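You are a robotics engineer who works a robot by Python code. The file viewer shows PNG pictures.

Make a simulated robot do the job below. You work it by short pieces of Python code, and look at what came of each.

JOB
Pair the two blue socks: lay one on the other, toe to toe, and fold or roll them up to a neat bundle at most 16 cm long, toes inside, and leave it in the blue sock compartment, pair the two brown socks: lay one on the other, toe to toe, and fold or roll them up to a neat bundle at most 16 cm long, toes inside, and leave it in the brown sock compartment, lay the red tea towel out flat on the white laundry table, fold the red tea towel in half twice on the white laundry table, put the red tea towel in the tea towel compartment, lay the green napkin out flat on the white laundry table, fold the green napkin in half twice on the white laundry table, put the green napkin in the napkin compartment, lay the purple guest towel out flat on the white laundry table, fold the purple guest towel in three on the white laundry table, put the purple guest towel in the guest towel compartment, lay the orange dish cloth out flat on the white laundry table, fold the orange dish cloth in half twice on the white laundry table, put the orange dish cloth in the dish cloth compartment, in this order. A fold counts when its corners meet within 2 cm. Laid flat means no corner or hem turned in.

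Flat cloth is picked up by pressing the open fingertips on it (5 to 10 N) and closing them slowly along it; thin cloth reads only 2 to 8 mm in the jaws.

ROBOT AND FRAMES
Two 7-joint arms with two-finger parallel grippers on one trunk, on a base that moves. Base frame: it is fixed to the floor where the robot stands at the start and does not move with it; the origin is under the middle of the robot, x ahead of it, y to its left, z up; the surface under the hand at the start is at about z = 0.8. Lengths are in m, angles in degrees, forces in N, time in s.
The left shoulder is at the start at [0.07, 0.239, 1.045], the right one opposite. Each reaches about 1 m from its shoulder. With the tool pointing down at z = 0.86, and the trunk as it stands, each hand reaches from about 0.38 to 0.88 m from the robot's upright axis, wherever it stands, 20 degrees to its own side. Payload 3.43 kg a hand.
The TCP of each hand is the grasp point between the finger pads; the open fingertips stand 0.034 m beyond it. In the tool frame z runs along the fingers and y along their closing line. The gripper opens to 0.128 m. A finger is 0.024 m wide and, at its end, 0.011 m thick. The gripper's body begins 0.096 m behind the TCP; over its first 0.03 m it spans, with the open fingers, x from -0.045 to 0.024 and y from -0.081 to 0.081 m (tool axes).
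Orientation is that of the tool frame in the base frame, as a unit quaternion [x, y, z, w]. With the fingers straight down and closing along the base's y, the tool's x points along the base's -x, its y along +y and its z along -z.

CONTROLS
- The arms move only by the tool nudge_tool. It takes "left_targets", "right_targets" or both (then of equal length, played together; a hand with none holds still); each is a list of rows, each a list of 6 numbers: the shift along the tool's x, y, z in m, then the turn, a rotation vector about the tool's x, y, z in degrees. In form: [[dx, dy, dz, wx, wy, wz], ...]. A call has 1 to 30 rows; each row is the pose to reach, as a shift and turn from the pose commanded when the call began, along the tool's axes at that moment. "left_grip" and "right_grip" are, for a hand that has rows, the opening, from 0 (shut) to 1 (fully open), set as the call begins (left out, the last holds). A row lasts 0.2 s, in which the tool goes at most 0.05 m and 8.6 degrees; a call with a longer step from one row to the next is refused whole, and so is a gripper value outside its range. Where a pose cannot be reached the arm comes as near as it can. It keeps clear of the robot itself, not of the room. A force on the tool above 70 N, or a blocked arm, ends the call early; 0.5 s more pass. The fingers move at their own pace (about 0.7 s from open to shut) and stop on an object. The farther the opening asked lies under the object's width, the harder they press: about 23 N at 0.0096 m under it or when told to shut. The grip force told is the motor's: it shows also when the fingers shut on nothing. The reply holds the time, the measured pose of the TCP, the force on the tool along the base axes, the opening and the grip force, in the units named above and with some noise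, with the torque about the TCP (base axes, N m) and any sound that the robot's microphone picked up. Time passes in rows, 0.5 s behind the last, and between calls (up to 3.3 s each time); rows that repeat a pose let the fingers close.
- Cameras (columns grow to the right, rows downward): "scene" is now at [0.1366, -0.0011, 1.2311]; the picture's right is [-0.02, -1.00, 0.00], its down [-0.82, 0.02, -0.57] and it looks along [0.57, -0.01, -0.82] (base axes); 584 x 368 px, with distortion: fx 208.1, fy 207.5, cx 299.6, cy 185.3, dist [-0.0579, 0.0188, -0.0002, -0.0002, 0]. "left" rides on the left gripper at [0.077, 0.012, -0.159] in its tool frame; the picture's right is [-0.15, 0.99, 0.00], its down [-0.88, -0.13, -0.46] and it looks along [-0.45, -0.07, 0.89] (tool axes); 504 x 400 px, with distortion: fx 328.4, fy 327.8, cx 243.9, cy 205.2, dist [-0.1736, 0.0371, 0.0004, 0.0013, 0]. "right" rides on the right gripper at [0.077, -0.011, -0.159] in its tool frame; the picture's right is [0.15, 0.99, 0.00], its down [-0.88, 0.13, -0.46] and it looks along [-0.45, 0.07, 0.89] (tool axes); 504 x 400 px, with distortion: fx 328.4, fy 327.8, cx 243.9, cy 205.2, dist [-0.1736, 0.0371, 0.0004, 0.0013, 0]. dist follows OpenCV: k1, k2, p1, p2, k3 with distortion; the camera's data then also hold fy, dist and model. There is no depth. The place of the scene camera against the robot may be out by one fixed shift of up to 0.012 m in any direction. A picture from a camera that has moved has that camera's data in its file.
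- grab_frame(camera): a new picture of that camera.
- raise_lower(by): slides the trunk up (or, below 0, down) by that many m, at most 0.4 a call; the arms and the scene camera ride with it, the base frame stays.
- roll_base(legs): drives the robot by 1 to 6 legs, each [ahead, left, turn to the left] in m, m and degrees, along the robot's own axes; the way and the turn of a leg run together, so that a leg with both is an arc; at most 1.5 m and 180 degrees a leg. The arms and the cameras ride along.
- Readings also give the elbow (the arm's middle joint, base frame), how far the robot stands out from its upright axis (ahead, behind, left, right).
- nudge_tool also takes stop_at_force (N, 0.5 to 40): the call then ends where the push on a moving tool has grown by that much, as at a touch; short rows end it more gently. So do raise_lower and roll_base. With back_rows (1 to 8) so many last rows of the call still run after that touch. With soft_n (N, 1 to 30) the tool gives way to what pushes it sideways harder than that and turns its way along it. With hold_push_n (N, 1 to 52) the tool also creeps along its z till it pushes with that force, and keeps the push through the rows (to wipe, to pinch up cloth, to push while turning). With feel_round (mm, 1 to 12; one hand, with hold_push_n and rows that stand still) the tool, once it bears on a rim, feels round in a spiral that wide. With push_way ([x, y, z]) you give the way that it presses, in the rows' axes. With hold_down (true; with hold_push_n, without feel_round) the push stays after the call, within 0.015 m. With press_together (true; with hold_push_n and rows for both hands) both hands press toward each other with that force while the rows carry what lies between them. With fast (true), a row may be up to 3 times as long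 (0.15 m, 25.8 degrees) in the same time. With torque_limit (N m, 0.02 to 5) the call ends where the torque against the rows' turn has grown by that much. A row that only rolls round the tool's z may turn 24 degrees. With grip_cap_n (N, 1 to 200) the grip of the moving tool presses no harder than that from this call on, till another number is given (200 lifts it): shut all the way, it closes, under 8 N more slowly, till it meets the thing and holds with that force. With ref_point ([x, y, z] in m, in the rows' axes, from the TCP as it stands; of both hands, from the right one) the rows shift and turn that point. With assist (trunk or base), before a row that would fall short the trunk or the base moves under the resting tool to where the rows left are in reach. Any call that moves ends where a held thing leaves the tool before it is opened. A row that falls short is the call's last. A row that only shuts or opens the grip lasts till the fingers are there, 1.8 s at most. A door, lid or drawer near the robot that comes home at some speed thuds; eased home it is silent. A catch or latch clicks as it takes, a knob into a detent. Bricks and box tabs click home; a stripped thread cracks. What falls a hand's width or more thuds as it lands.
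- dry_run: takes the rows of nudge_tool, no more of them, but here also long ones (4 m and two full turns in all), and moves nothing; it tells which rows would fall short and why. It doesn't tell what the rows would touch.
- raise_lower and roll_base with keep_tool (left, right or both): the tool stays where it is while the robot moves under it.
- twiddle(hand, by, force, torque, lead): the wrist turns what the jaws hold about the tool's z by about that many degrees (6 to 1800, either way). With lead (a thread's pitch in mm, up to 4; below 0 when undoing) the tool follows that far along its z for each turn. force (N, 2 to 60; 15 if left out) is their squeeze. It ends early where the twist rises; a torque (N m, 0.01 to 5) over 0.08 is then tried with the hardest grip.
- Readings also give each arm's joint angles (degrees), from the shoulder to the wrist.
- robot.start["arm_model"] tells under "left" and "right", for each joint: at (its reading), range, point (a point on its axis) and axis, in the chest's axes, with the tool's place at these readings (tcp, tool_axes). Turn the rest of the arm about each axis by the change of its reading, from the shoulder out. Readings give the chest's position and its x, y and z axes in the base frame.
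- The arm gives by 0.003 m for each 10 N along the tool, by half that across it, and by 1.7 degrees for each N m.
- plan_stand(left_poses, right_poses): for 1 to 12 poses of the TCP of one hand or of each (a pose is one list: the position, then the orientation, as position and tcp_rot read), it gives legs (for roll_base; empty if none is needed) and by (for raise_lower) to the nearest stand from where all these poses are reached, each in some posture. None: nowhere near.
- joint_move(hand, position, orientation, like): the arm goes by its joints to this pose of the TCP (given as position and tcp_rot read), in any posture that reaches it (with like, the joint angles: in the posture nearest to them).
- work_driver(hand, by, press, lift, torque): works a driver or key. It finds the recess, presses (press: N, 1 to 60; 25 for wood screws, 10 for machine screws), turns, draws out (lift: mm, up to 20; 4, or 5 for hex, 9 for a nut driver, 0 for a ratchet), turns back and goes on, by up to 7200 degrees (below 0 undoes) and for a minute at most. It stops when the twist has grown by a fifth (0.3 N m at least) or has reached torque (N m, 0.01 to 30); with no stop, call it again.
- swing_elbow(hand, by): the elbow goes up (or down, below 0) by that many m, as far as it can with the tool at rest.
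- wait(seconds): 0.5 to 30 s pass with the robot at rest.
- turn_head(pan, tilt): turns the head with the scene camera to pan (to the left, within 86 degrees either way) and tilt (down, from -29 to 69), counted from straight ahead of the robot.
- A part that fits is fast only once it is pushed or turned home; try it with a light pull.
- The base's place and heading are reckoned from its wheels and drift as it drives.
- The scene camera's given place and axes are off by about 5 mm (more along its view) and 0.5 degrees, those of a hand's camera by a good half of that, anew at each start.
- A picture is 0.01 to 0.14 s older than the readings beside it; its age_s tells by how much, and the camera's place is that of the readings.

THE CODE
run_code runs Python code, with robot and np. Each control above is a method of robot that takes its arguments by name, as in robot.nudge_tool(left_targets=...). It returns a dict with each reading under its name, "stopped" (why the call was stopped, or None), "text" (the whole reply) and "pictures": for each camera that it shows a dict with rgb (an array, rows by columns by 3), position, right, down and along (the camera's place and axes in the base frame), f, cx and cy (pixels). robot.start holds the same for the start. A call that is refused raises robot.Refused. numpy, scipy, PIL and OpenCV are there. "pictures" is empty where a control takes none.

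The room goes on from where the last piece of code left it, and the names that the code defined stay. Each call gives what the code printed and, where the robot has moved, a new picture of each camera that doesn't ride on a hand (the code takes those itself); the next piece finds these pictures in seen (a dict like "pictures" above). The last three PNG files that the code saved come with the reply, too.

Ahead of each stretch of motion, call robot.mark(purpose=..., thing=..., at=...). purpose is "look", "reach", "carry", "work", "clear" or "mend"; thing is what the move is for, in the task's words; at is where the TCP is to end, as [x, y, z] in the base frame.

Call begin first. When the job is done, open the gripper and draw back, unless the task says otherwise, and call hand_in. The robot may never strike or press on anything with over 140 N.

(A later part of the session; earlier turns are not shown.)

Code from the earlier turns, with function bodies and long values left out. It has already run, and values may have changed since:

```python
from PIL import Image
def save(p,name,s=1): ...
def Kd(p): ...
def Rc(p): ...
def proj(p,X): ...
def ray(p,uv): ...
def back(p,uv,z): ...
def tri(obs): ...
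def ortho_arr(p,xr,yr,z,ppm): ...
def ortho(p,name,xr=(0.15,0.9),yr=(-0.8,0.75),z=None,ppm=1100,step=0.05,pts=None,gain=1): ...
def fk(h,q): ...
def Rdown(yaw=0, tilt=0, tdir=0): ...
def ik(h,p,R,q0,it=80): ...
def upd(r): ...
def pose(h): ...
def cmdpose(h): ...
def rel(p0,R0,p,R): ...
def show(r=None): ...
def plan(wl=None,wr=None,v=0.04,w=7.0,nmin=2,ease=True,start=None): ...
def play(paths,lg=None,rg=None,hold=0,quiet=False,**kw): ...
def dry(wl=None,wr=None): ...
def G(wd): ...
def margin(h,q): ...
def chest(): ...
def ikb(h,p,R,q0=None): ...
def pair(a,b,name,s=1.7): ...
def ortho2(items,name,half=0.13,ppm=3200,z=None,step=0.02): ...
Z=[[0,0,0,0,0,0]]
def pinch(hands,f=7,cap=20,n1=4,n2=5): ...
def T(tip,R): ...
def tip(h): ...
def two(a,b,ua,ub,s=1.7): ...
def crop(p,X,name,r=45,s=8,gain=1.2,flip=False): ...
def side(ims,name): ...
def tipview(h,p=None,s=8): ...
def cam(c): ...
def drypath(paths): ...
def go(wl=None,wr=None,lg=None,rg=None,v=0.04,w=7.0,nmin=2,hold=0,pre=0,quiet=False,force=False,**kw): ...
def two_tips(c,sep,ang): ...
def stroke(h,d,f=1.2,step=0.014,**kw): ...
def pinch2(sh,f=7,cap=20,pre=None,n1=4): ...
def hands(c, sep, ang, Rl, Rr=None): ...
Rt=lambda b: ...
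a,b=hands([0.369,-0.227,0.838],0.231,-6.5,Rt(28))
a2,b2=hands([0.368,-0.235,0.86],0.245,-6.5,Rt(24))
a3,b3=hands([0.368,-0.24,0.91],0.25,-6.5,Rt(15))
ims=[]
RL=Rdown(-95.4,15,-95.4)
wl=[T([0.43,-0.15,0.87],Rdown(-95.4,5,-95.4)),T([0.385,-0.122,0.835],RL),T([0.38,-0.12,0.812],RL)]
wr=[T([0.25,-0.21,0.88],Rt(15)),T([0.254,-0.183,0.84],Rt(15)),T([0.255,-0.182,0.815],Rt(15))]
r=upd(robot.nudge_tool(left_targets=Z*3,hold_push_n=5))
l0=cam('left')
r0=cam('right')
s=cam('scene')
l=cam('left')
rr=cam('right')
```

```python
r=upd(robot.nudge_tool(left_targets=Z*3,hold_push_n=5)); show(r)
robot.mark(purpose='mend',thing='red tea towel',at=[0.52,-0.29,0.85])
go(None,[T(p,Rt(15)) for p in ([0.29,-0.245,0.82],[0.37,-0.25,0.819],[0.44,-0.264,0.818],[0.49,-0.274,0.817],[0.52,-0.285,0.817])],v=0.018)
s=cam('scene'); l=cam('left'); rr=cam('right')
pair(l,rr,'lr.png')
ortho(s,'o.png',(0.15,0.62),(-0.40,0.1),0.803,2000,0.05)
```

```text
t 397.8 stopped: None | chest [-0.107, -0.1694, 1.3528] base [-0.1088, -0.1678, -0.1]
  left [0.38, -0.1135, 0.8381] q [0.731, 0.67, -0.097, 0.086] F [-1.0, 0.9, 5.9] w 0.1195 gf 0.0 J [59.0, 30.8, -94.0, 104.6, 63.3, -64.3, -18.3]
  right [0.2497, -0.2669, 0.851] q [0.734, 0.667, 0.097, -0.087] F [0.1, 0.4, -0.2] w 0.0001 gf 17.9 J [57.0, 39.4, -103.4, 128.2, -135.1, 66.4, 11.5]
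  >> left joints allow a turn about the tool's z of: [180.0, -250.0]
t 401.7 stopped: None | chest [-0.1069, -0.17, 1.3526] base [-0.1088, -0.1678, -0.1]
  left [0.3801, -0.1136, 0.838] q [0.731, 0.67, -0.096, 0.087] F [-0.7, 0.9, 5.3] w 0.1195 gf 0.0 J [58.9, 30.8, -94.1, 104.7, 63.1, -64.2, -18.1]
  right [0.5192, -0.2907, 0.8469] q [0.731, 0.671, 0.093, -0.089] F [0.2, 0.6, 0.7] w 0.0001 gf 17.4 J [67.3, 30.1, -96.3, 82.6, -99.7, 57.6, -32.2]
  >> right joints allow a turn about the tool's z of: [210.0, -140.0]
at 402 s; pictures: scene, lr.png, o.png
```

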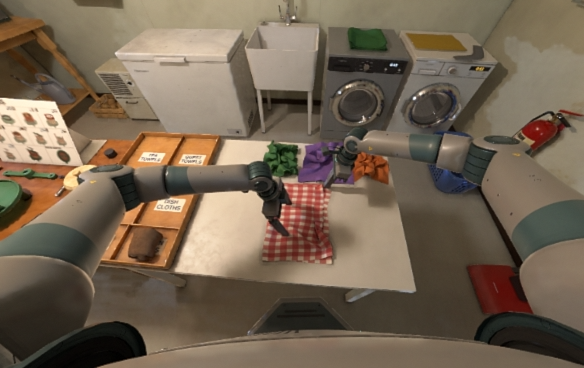

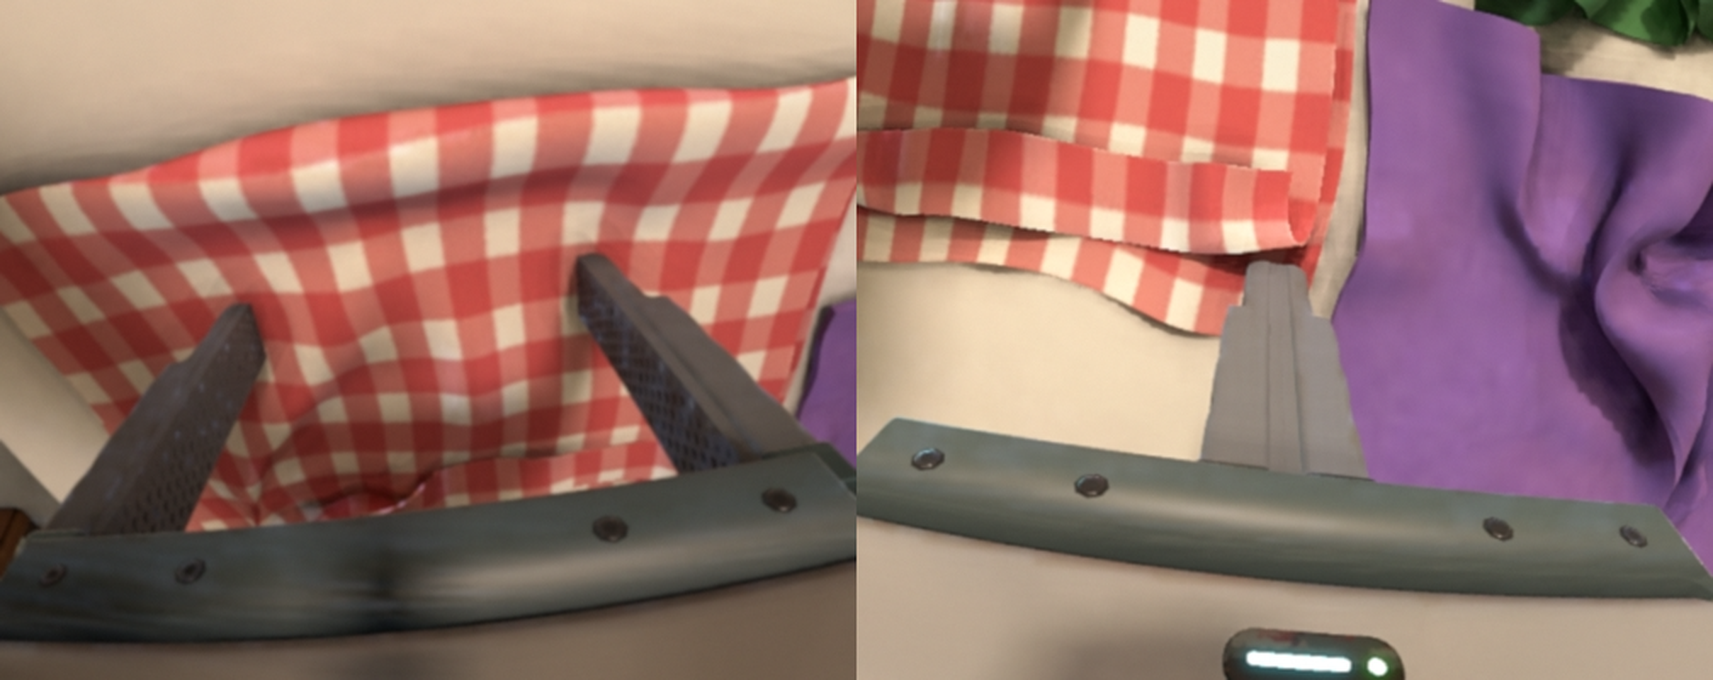

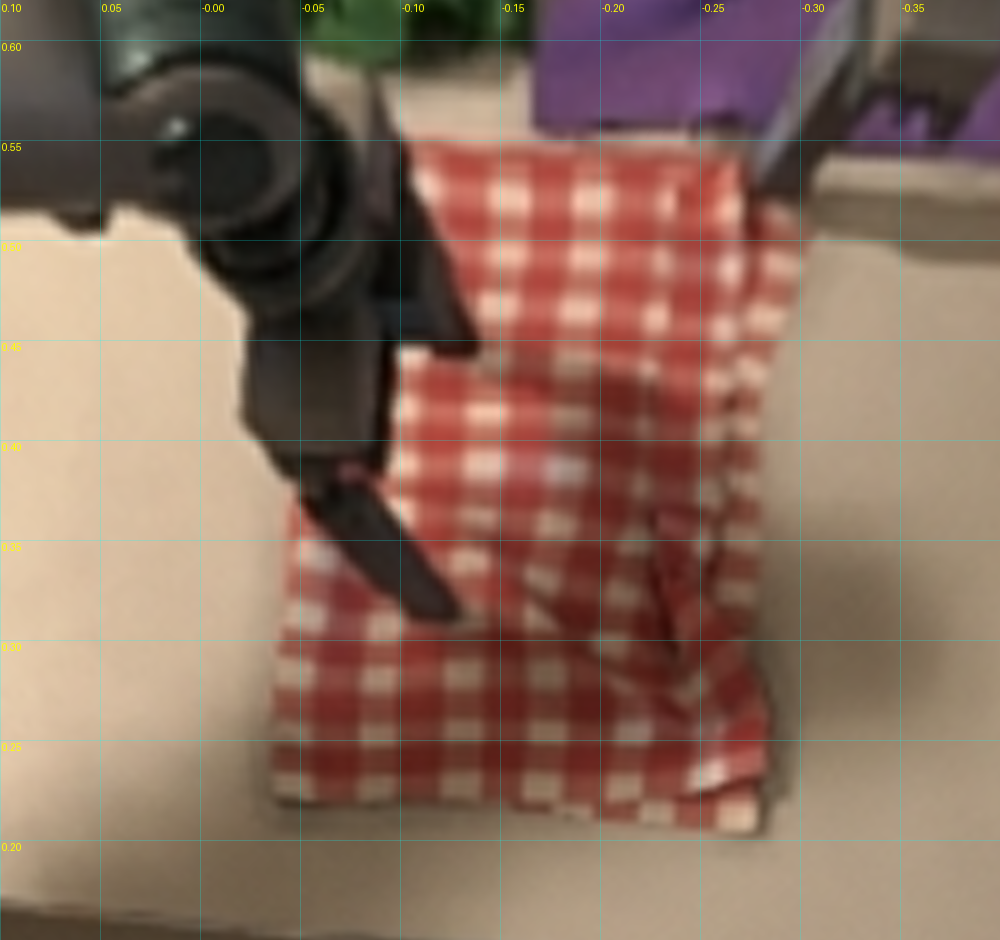

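```python
Rv=Rdown(-102,5,78)
go(None,[T([0.50,-0.265,0.84],Rt(12)),T([0.478,-0.222,0.835],Rv),T([0.472,-0.208,0.815],Rv),T([0.472,-0.208,0.806],Rv)],rg=G(0.065),v=0.02)
r0=cam('right'); l0=cam('left')
go(None,[T([0.469,-0.226,0.8058],Rv)],v=0.008,quiet=True)
r1=cam('right'); l1=cam('left')
pair(r0,r1,'lr0.png'); pair(l0,l1,'lr1.png')
```

```text
t 403.7 stopped: None | chest [-0.1068, -0.1696, 1.3522] base [-0.1088, -0.1678, -0.1]
  left [0.3801, -0.1135, 0.838] q [0.73, 0.67, -0.097, 0.087] F [-1.9, 0.9, 6.1] w 0.1195 gf 0.0 J [59.0, 30.8, -94.1, 104.7, 63.1, -64.2, -18.1]
  right [0.4723, -0.2116, 0.8426] q [0.778, 0.627, 0.037, -0.028] F [0.5, -0.1, -0.4] w 0.0647 gf 0.0 J [68.8, 19.9, -101.4, 87.6, -109.9, 66.0, -5.1]
  >> right joints allow a turn about the tool's z of: [220.0, -170.0]
at 405 s; pictures: scene, lr0.png, lr1.png
```

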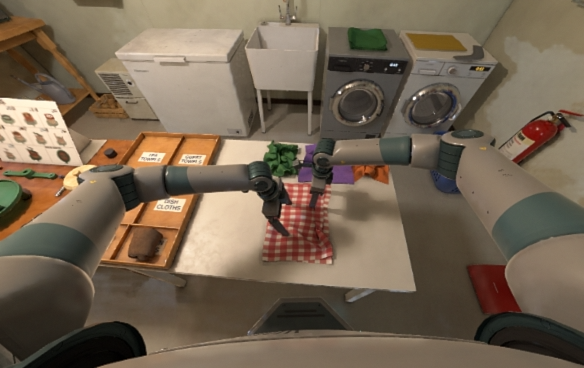

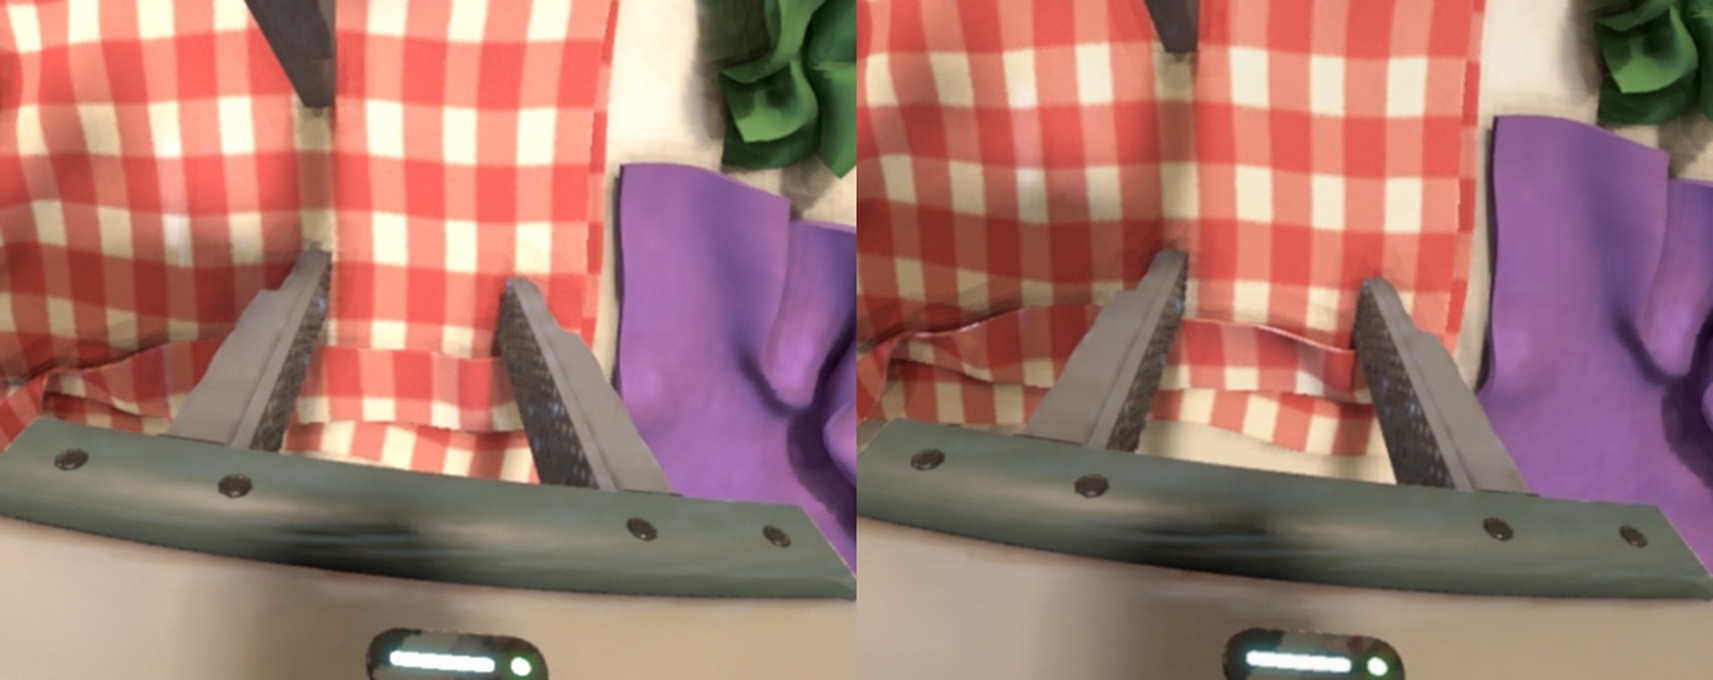

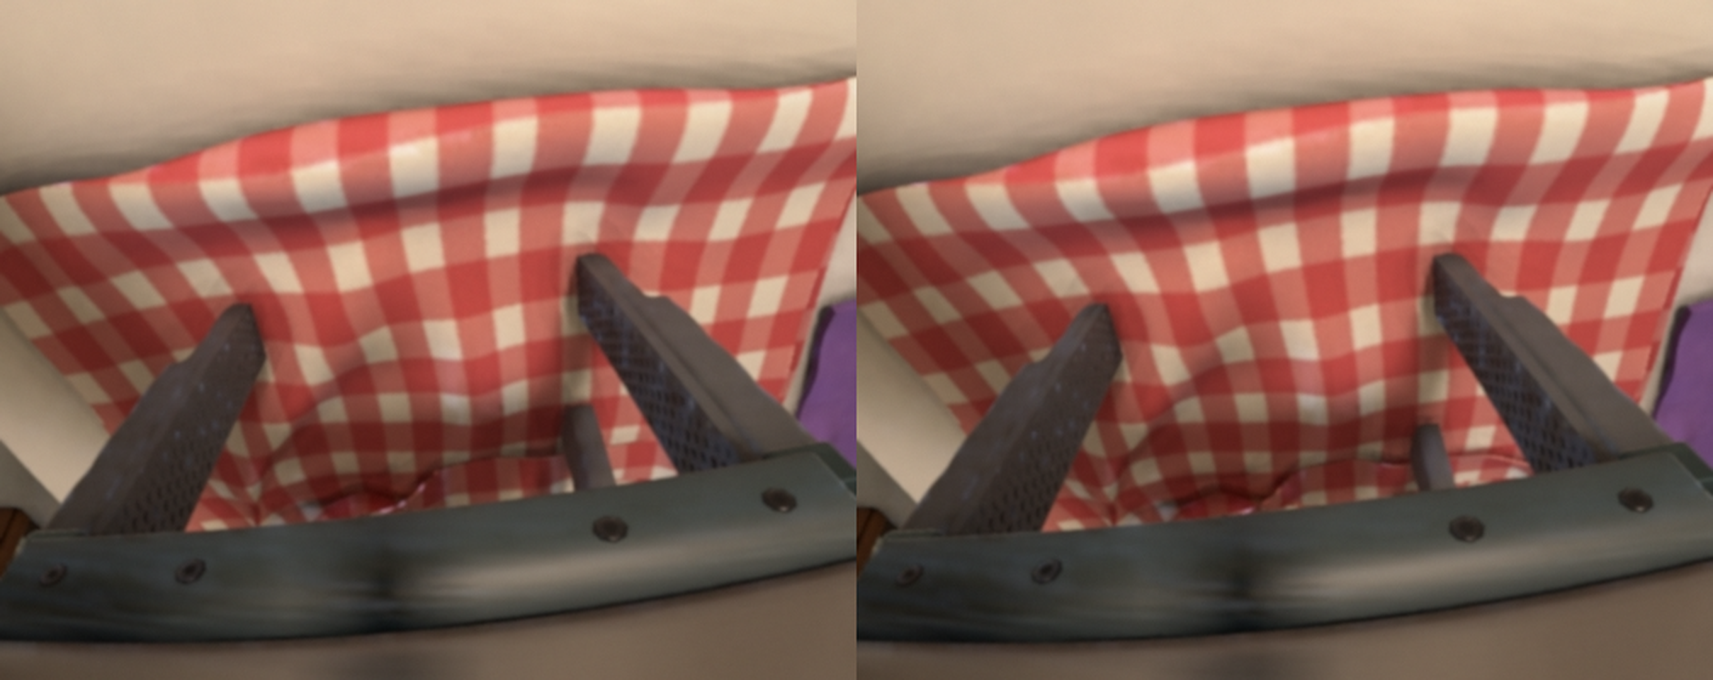

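```python
go(None,[T([0.4675,-0.234,0.812],Rv),T([0.465,-0.245,0.821],Rv),T([0.461,-0.265,0.822],Rv),T([0.457,-0.283,0.817],Rv)],v=0.009)
s=cam('scene'); l=cam('left'); rr=cam('right')
pair(l,rr,'lr.png')
ortho(s,'o.png',(0.15,0.62),(-0.40,0.1),0.803,2000,0.05)
```

```text
t 407.1 stopped: None | chest [-0.107, -0.1701, 1.3522] base [-0.1088, -0.1678, -0.1]
  left [0.3801, -0.1136, 0.838] q [0.731, 0.67, -0.096, 0.087] F [-1.0, 1.5, 6.0] w 0.1195 gf 0.1 J [59.0, 30.8, -94.1, 104.7, 63.1, -64.3, -18.2]
  right [0.4562, -0.2857, 0.852] q [0.775, 0.63, 0.033, -0.031] F [-0.7, -0.7, 0.3] w 0.0647 gf 0.2 J [69.5, 29.7, -101.5, 95.4, -110.0, 65.7, -7.7]
  >> right joints allow a turn about the tool's z of: [190.0, -170.0]
at 407 s; pictures: scene, lr.png, o.png
```

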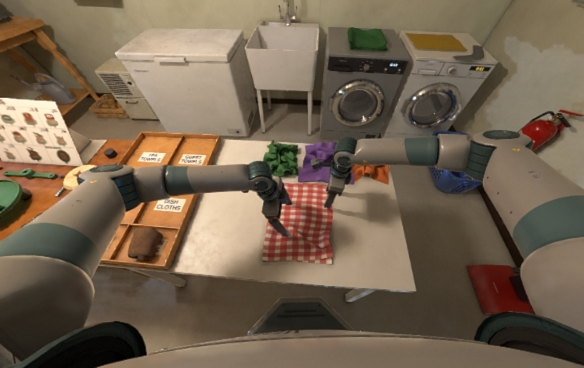

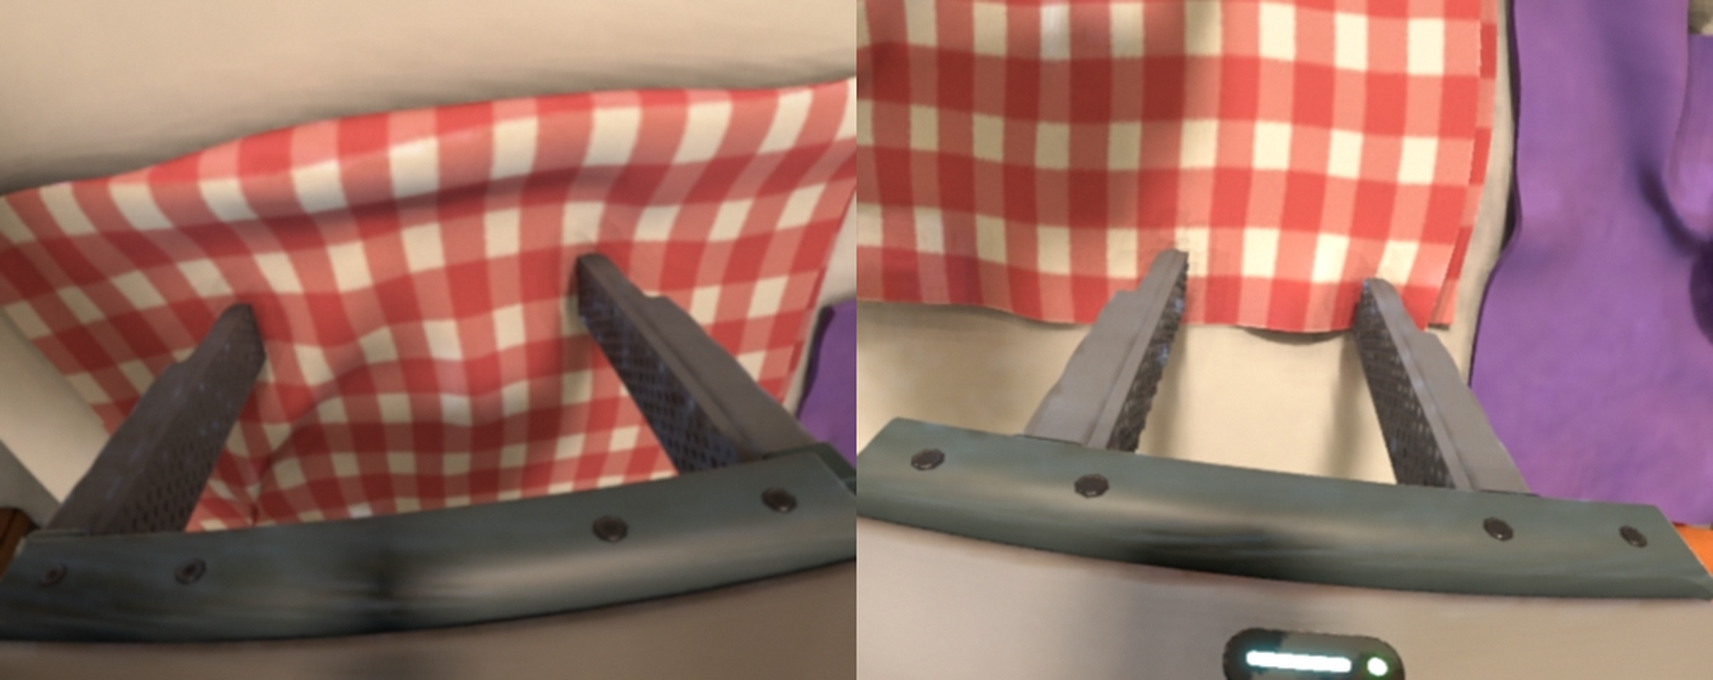

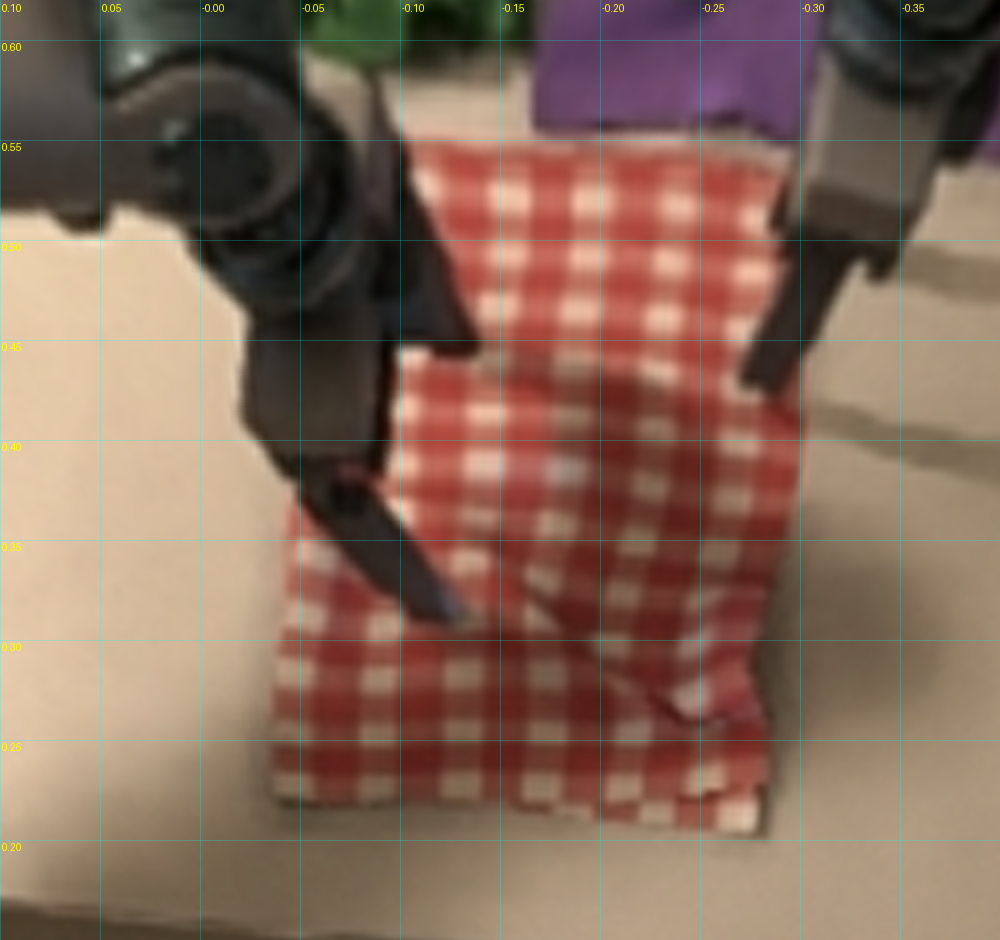

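```python
robot.mark(purpose='reach',thing='red tea towel',at=[0.275,-0.265,0.86])
go(None,[T([0.43,-0.283,0.838],Rv),T([0.32,-0.272,0.85],Rdown(-97,6,83)),T([0.277,-0.265,0.84],Rdown(-95,8,85))],v=0.03)
rr=cam('right')
save(rr,'r.png',2)
ortho(rr,'o.png',(0.17,0.42),(-0.34,-0.1),0.805,3500,0.02)
```

```text
t 409.3 stopped: None | chest [-0.1066, -0.1691, 1.3531] base [-0.1088, -0.1678, -0.1]
  left [0.3801, -0.1136, 0.838] q [0.731, 0.67, -0.096, 0.087] F [-1.8, 0.7, 5.4] w 0.1195 gf 0.0 J [58.9, 30.8, -94.1, 104.6, 63.2, -64.2, -18.3]
  right [0.2775, -0.2707, 0.8743] q [0.736, 0.673, 0.053, -0.043] F [0.5, -0.3, -0.5] w 0.0647 gf 0.0 J [65.1, 35.0, -106.2, 126.8, -127.7, 72.0, 13.6]
  >> right joints allow a turn about the tool's z of: [200.0, -210.0]
at 409 s; pictures: scene, r.png, o.png
```

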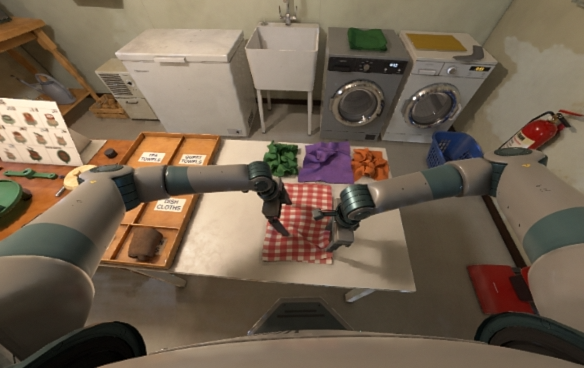

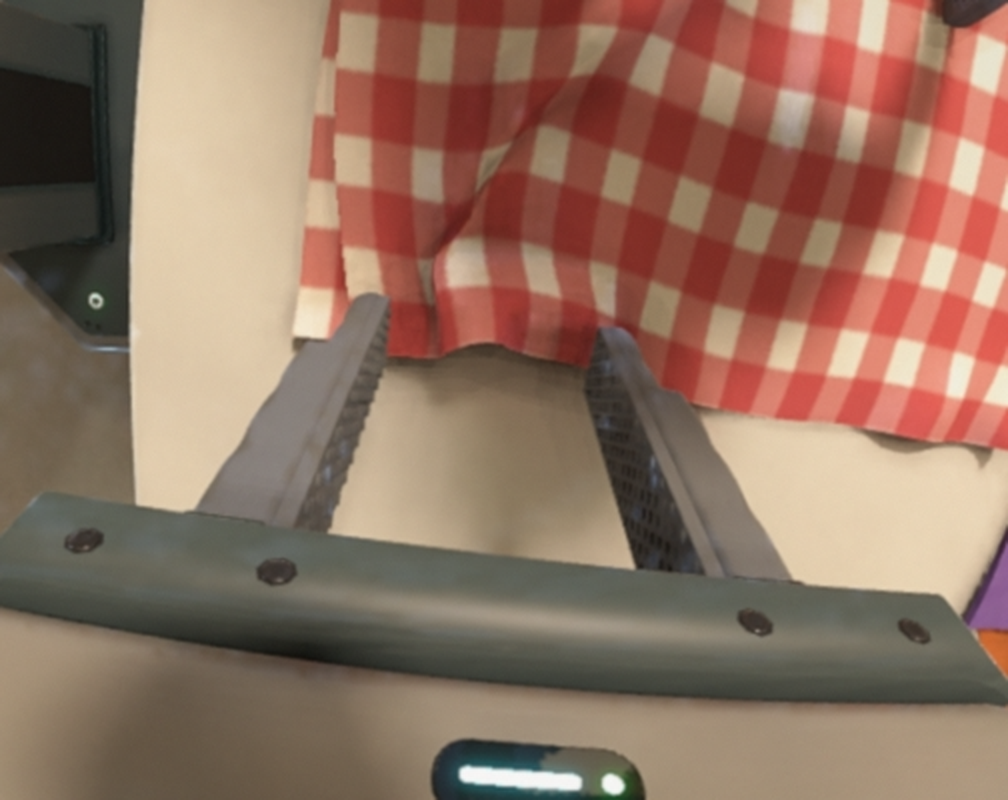

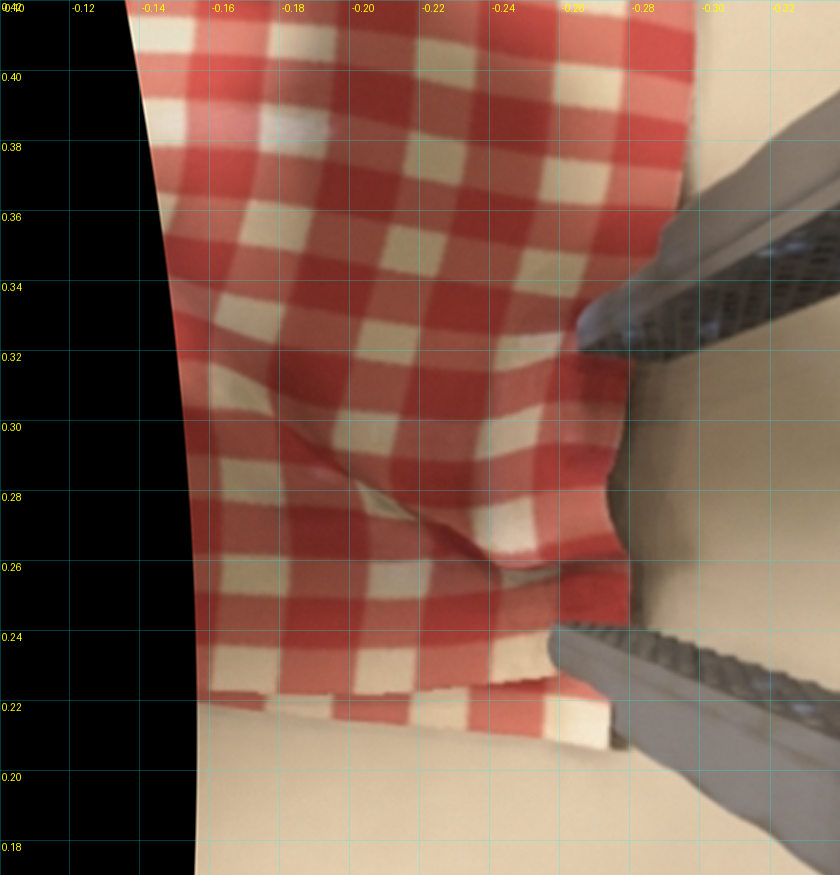

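```python
Rv=Rdown(-95)
go(None,[T([0.281,-0.26,0.807],Rv)],rg=G(0.076),v=0.02,quiet=True)
robot.mark(purpose='work',thing='red tea towel',at=[0.27,-0.259,0.837])
r=upd(robot.nudge_tool(right_targets=Z*3,hold_push_n=3)); show(r)
r=upd(robot.nudge_tool(right_targets=[[0,-0.008,0,0,0,0],[0,-0.0125,0,0,0,0],[0,-0.0125,0,0,0,0]],right_grip=G(0.1),hold_push_n=3)); show(r)
rr=cam('right')
ortho(rr,'o.png',(0.17,0.42),(-0.34,-0.1),0.804,3500,0.02)
```

```text
t 411.4 stopped: None | chest [-0.1065, -0.1688, 1.3533] base [-0.1088, -0.1678, -0.1]
  left [0.3801, -0.1135, 0.838] q [0.731, 0.67, -0.096, 0.087] F [-1.2, 0.7, 5.2] w 0.1195 gf 0.0 J [58.9, 30.7, -94.1, 104.6, 63.2, -64.2, -18.2]
  right [0.2807, -0.2602, 0.8382] q [0.736, 0.677, -0.001, -0.001] F [0.6, -0.6, 0.2] w 0.0757 gf 0.0 J [64.1, 27.9, -108.8, 119.5, -126.2, 76.6, 14.4]
  >> right joints allow a turn about the tool's z of: [200.0, -210.0]
t 412.5 stopped: None | chest [-0.1065, -0.1687, 1.3534] base [-0.1088, -0.1678, -0.1]
  left [0.3801, -0.1136, 0.838] q [0.73, 0.67, -0.097, 0.087] F [-1.0, 0.6, 5.4] w 0.1195 gf 0.1 J [58.9, 30.7, -94.1, 104.5, 63.2, -64.2, -18.3]
  right [0.2686, -0.2577, 0.8377] q [0.737, 0.676, 0.0, -0.001] F [1.2, 0.2, 4.2] w 0.0996 gf 0.2 J [63.2, 27.7, -109.1, 120.8, -127.6, 77.5, 16.3]
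  >> right joints allow a turn about the tool's z of: [200.0, -210.0]
at 413 s; pictures: scene, o.png
```

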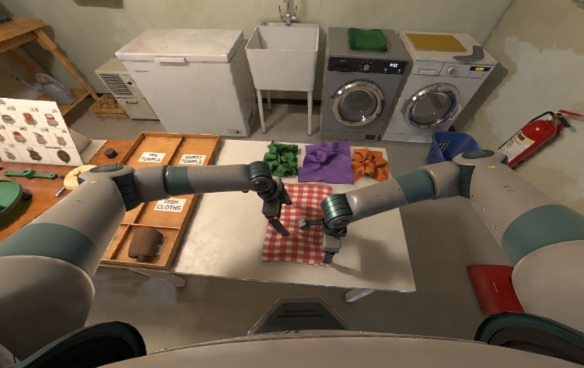

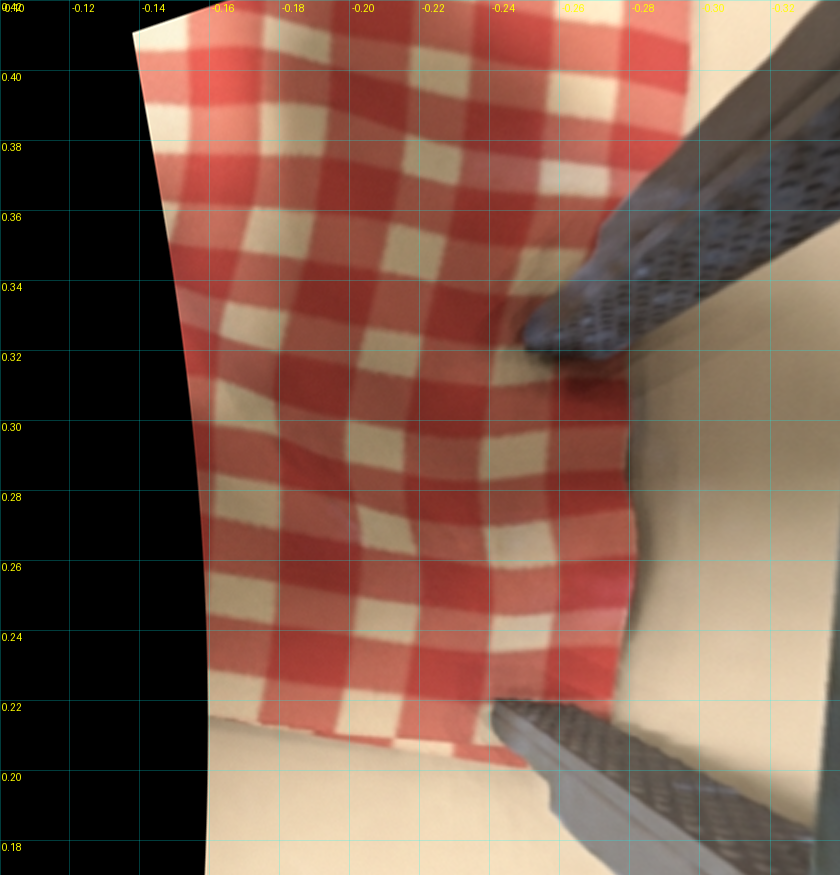

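```python
robot.mark(purpose='reach',thing='red tea towel',at=[0.364,-0.258,0.89])
pl,Rl=cmdpose('left'); pr,Rr=cmdpose('right')
wl=[(pl+[0,0.006,0.03],Rl),T([0.383,-0.075,0.865],Rdown(-95))]
wr=[(pr+[0.003,0,0.03],Rr),T([0.364,-0.258,0.865],Rdown(-95))]
go(wl,wr,v=0.03,quiet=True)
s=cam('scene'); l=cam('left'); rr=cam('right')
pair(l,rr,'lr.png')
ortho(s,'o.png',(0.15,0.62),(-0.40,0.1),0.803,2000,0.05)
ortho2([(l,(0.38,-0.08)),(rr,(0.365,-0.25))],'o2.png',z=0.805,half=0.19,ppm=2300)
```

```text
at 414 s; pictures: scene, lr.png, o.png, o2.png
```

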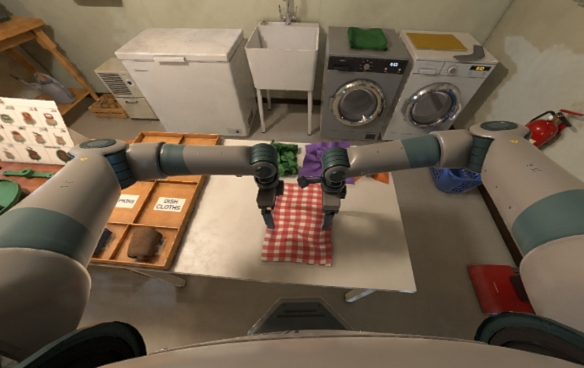

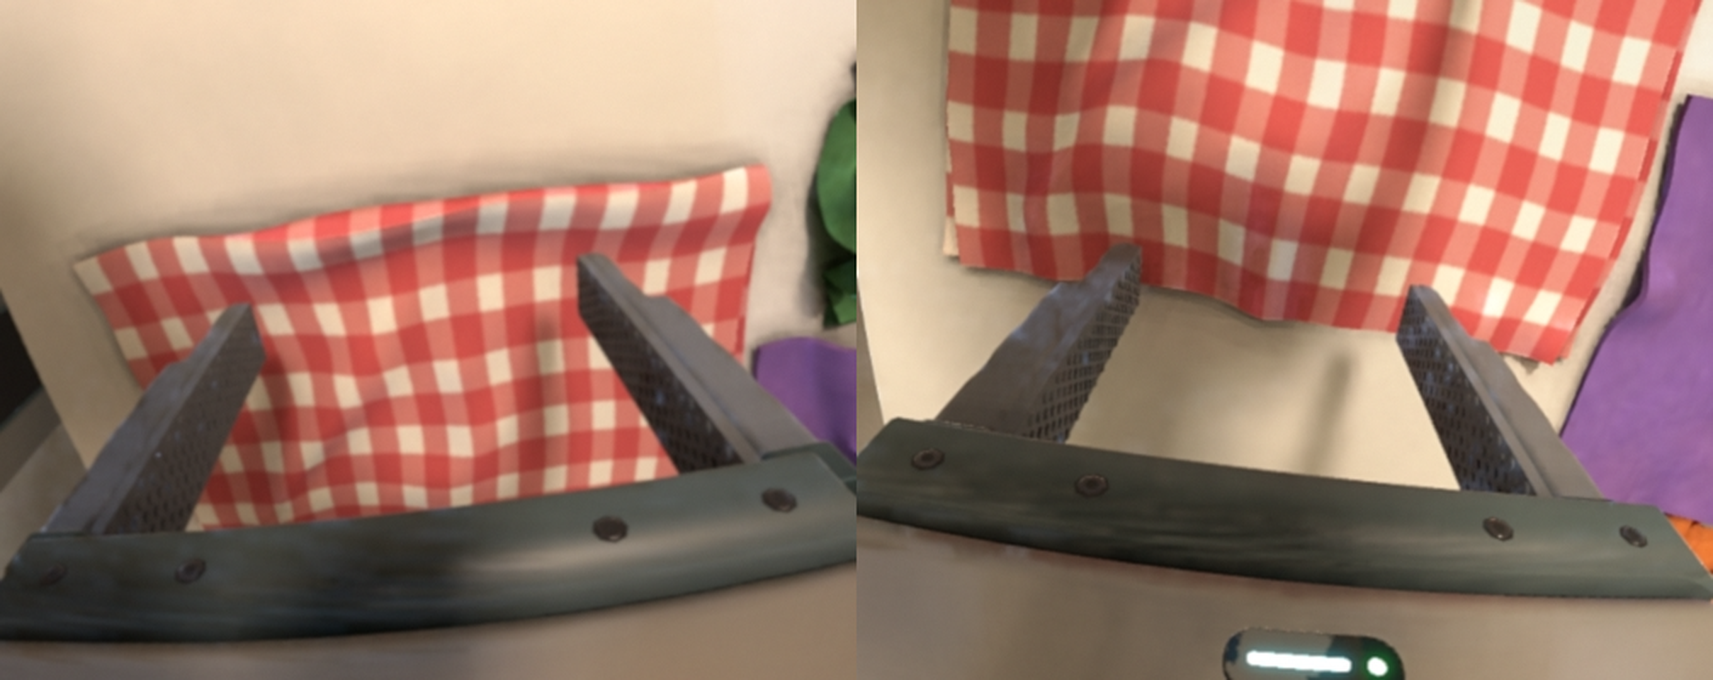

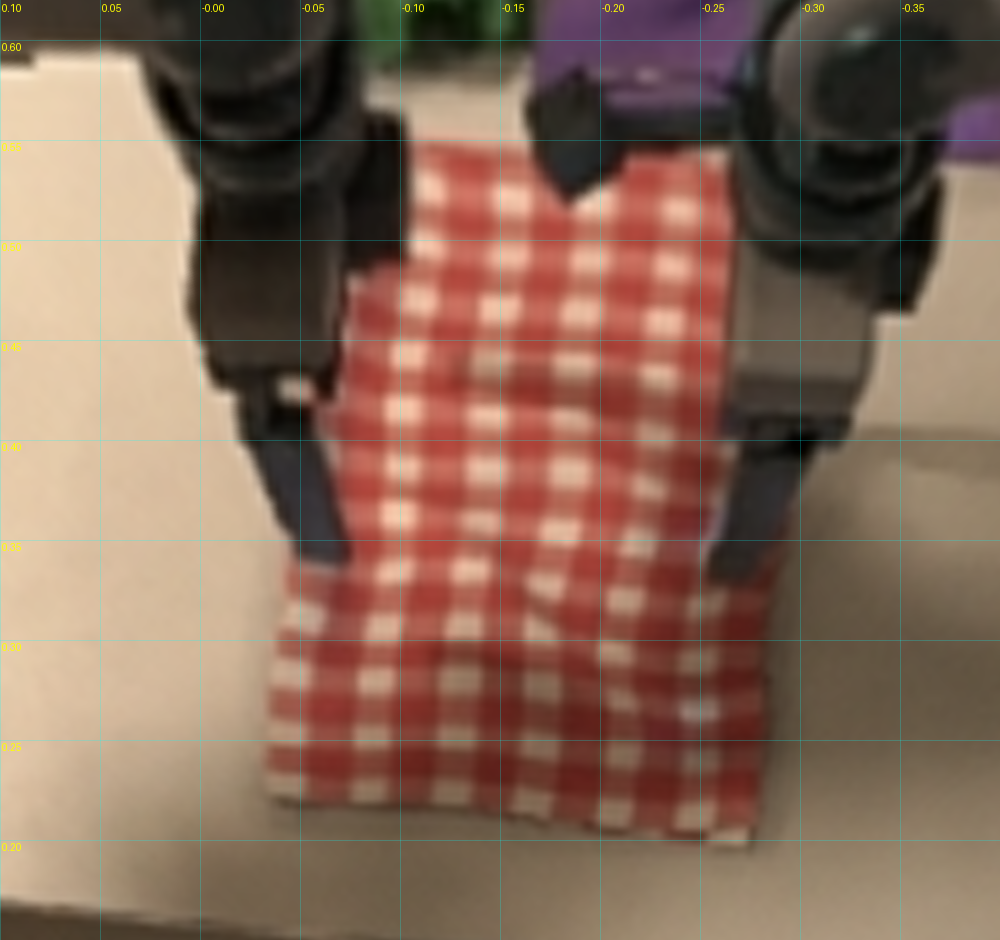

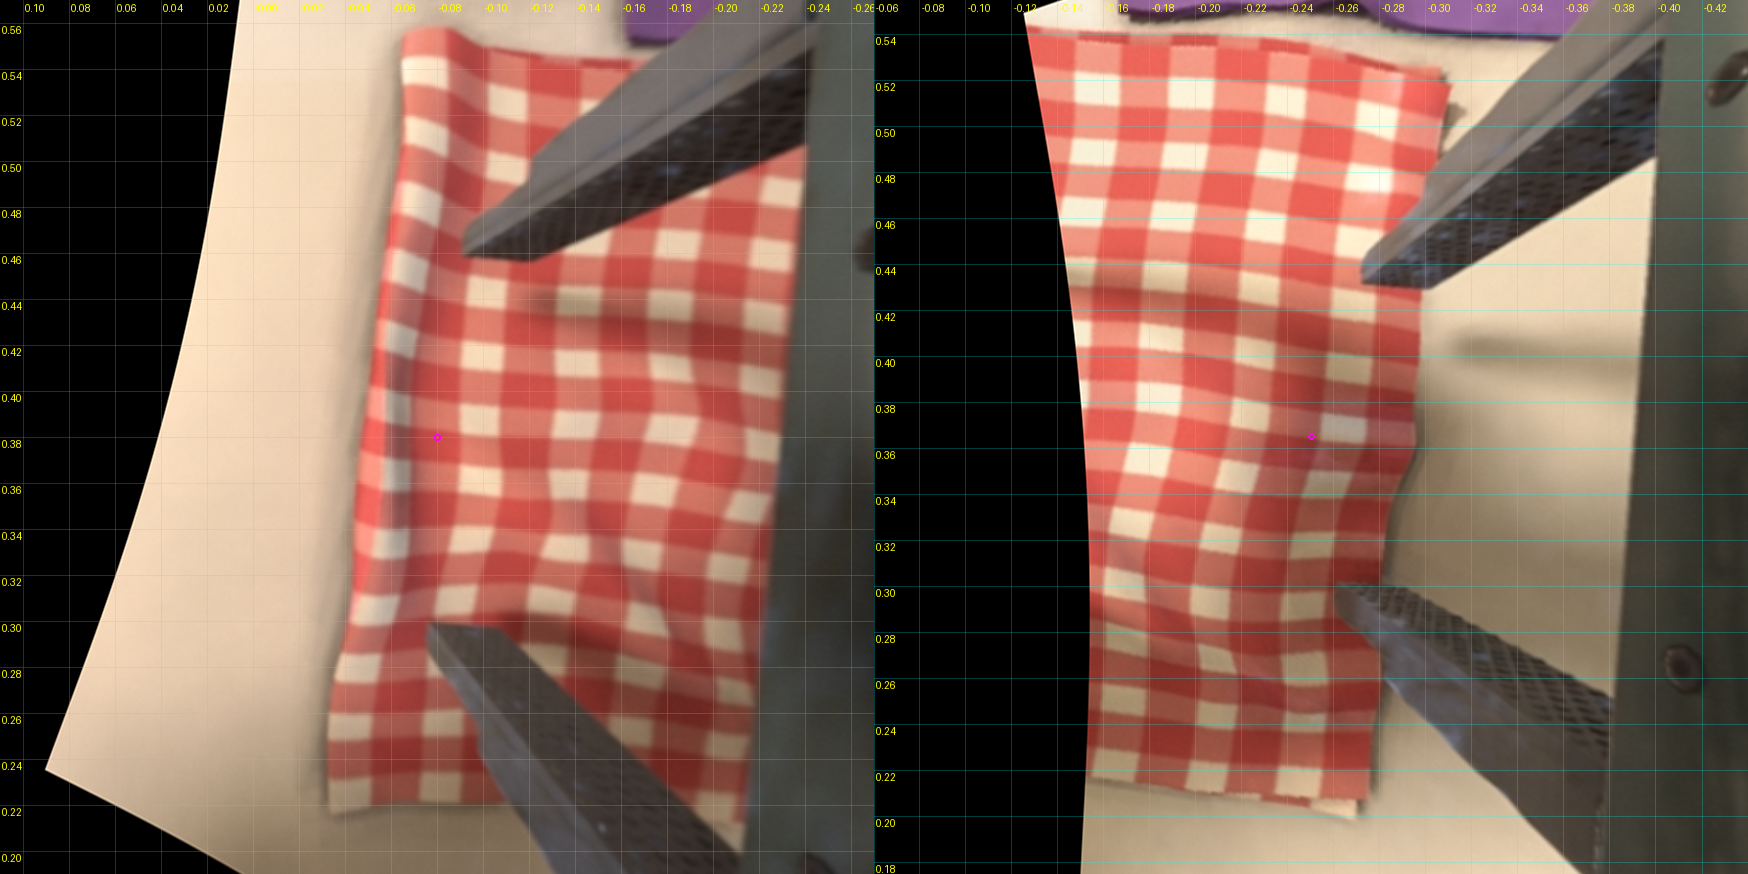

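```python
robot.mark(purpose='reach',thing='red tea towel',at=[0.364,-0.258,0.838])
go([T([0.381,-0.075,0.83],Rdown(-95)),T([0.381,-0.075,0.807],Rdown(-95))],[T([0.364,-0.258,0.83],Rdown(-95)),T([0.364,-0.258,0.807],Rdown(-95))],lg=G(0.058),rg=G(0.058),v=0.02,quiet=True)
robot.mark(purpose='work',thing='red tea towel',at=[0.364,-0.258,0.836])
pinch(['left','right'],f=8,n1=4,n2=5)
s=cam('scene'); l=cam('left'); rr=cam('right')
pair(l,rr,'lr.png')
ortho(s,'o.png',(0.15,0.62),(-0.40,0.1),0.803,2000,0.05)
ortho2([(l,(0.38,-0.08)),(rr,(0.365,-0.25))],'o2.png',z=0.805,half=0.19,ppm=2300)
```

```text
pressed [('left', [0.3819, -0.0769, 0.8363], [-0.5, -1.0, 7.5]), ('right', [0.363, -0.2585, 0.835], [0.0, -0.9, 11.8])]
t 420.1 stopped: None | chest [-0.1076, -0.1689, 1.3527] base [-0.1088, -0.1678, -0.1]
  left [0.381, -0.0753, 0.8363] q [0.737, 0.675, 0.0, 0.001] F [0.5, 0.0, 8.7] w 0.0023 gf 19.3 J [62.7, 28.0, -98.6, 104.8, 60.4, -76.5, -12.6]
  right [0.3637, -0.2581, 0.8362] q [0.738, 0.675, -0.001, -0.001] F [0.1, -0.3, 8.9] w 0.003 gf 23.0 J [66.8, 26.8, -105.3, 107.3, -118.8, 73.0, 2.6]
  >> left joints allow a turn about the tool's z of: [180.0, -230.0] / right joints allow a turn about the tool's z of: [210.0, -190.0]
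at 420 s; pictures: scene, lr.png, o.png, o2.png
```

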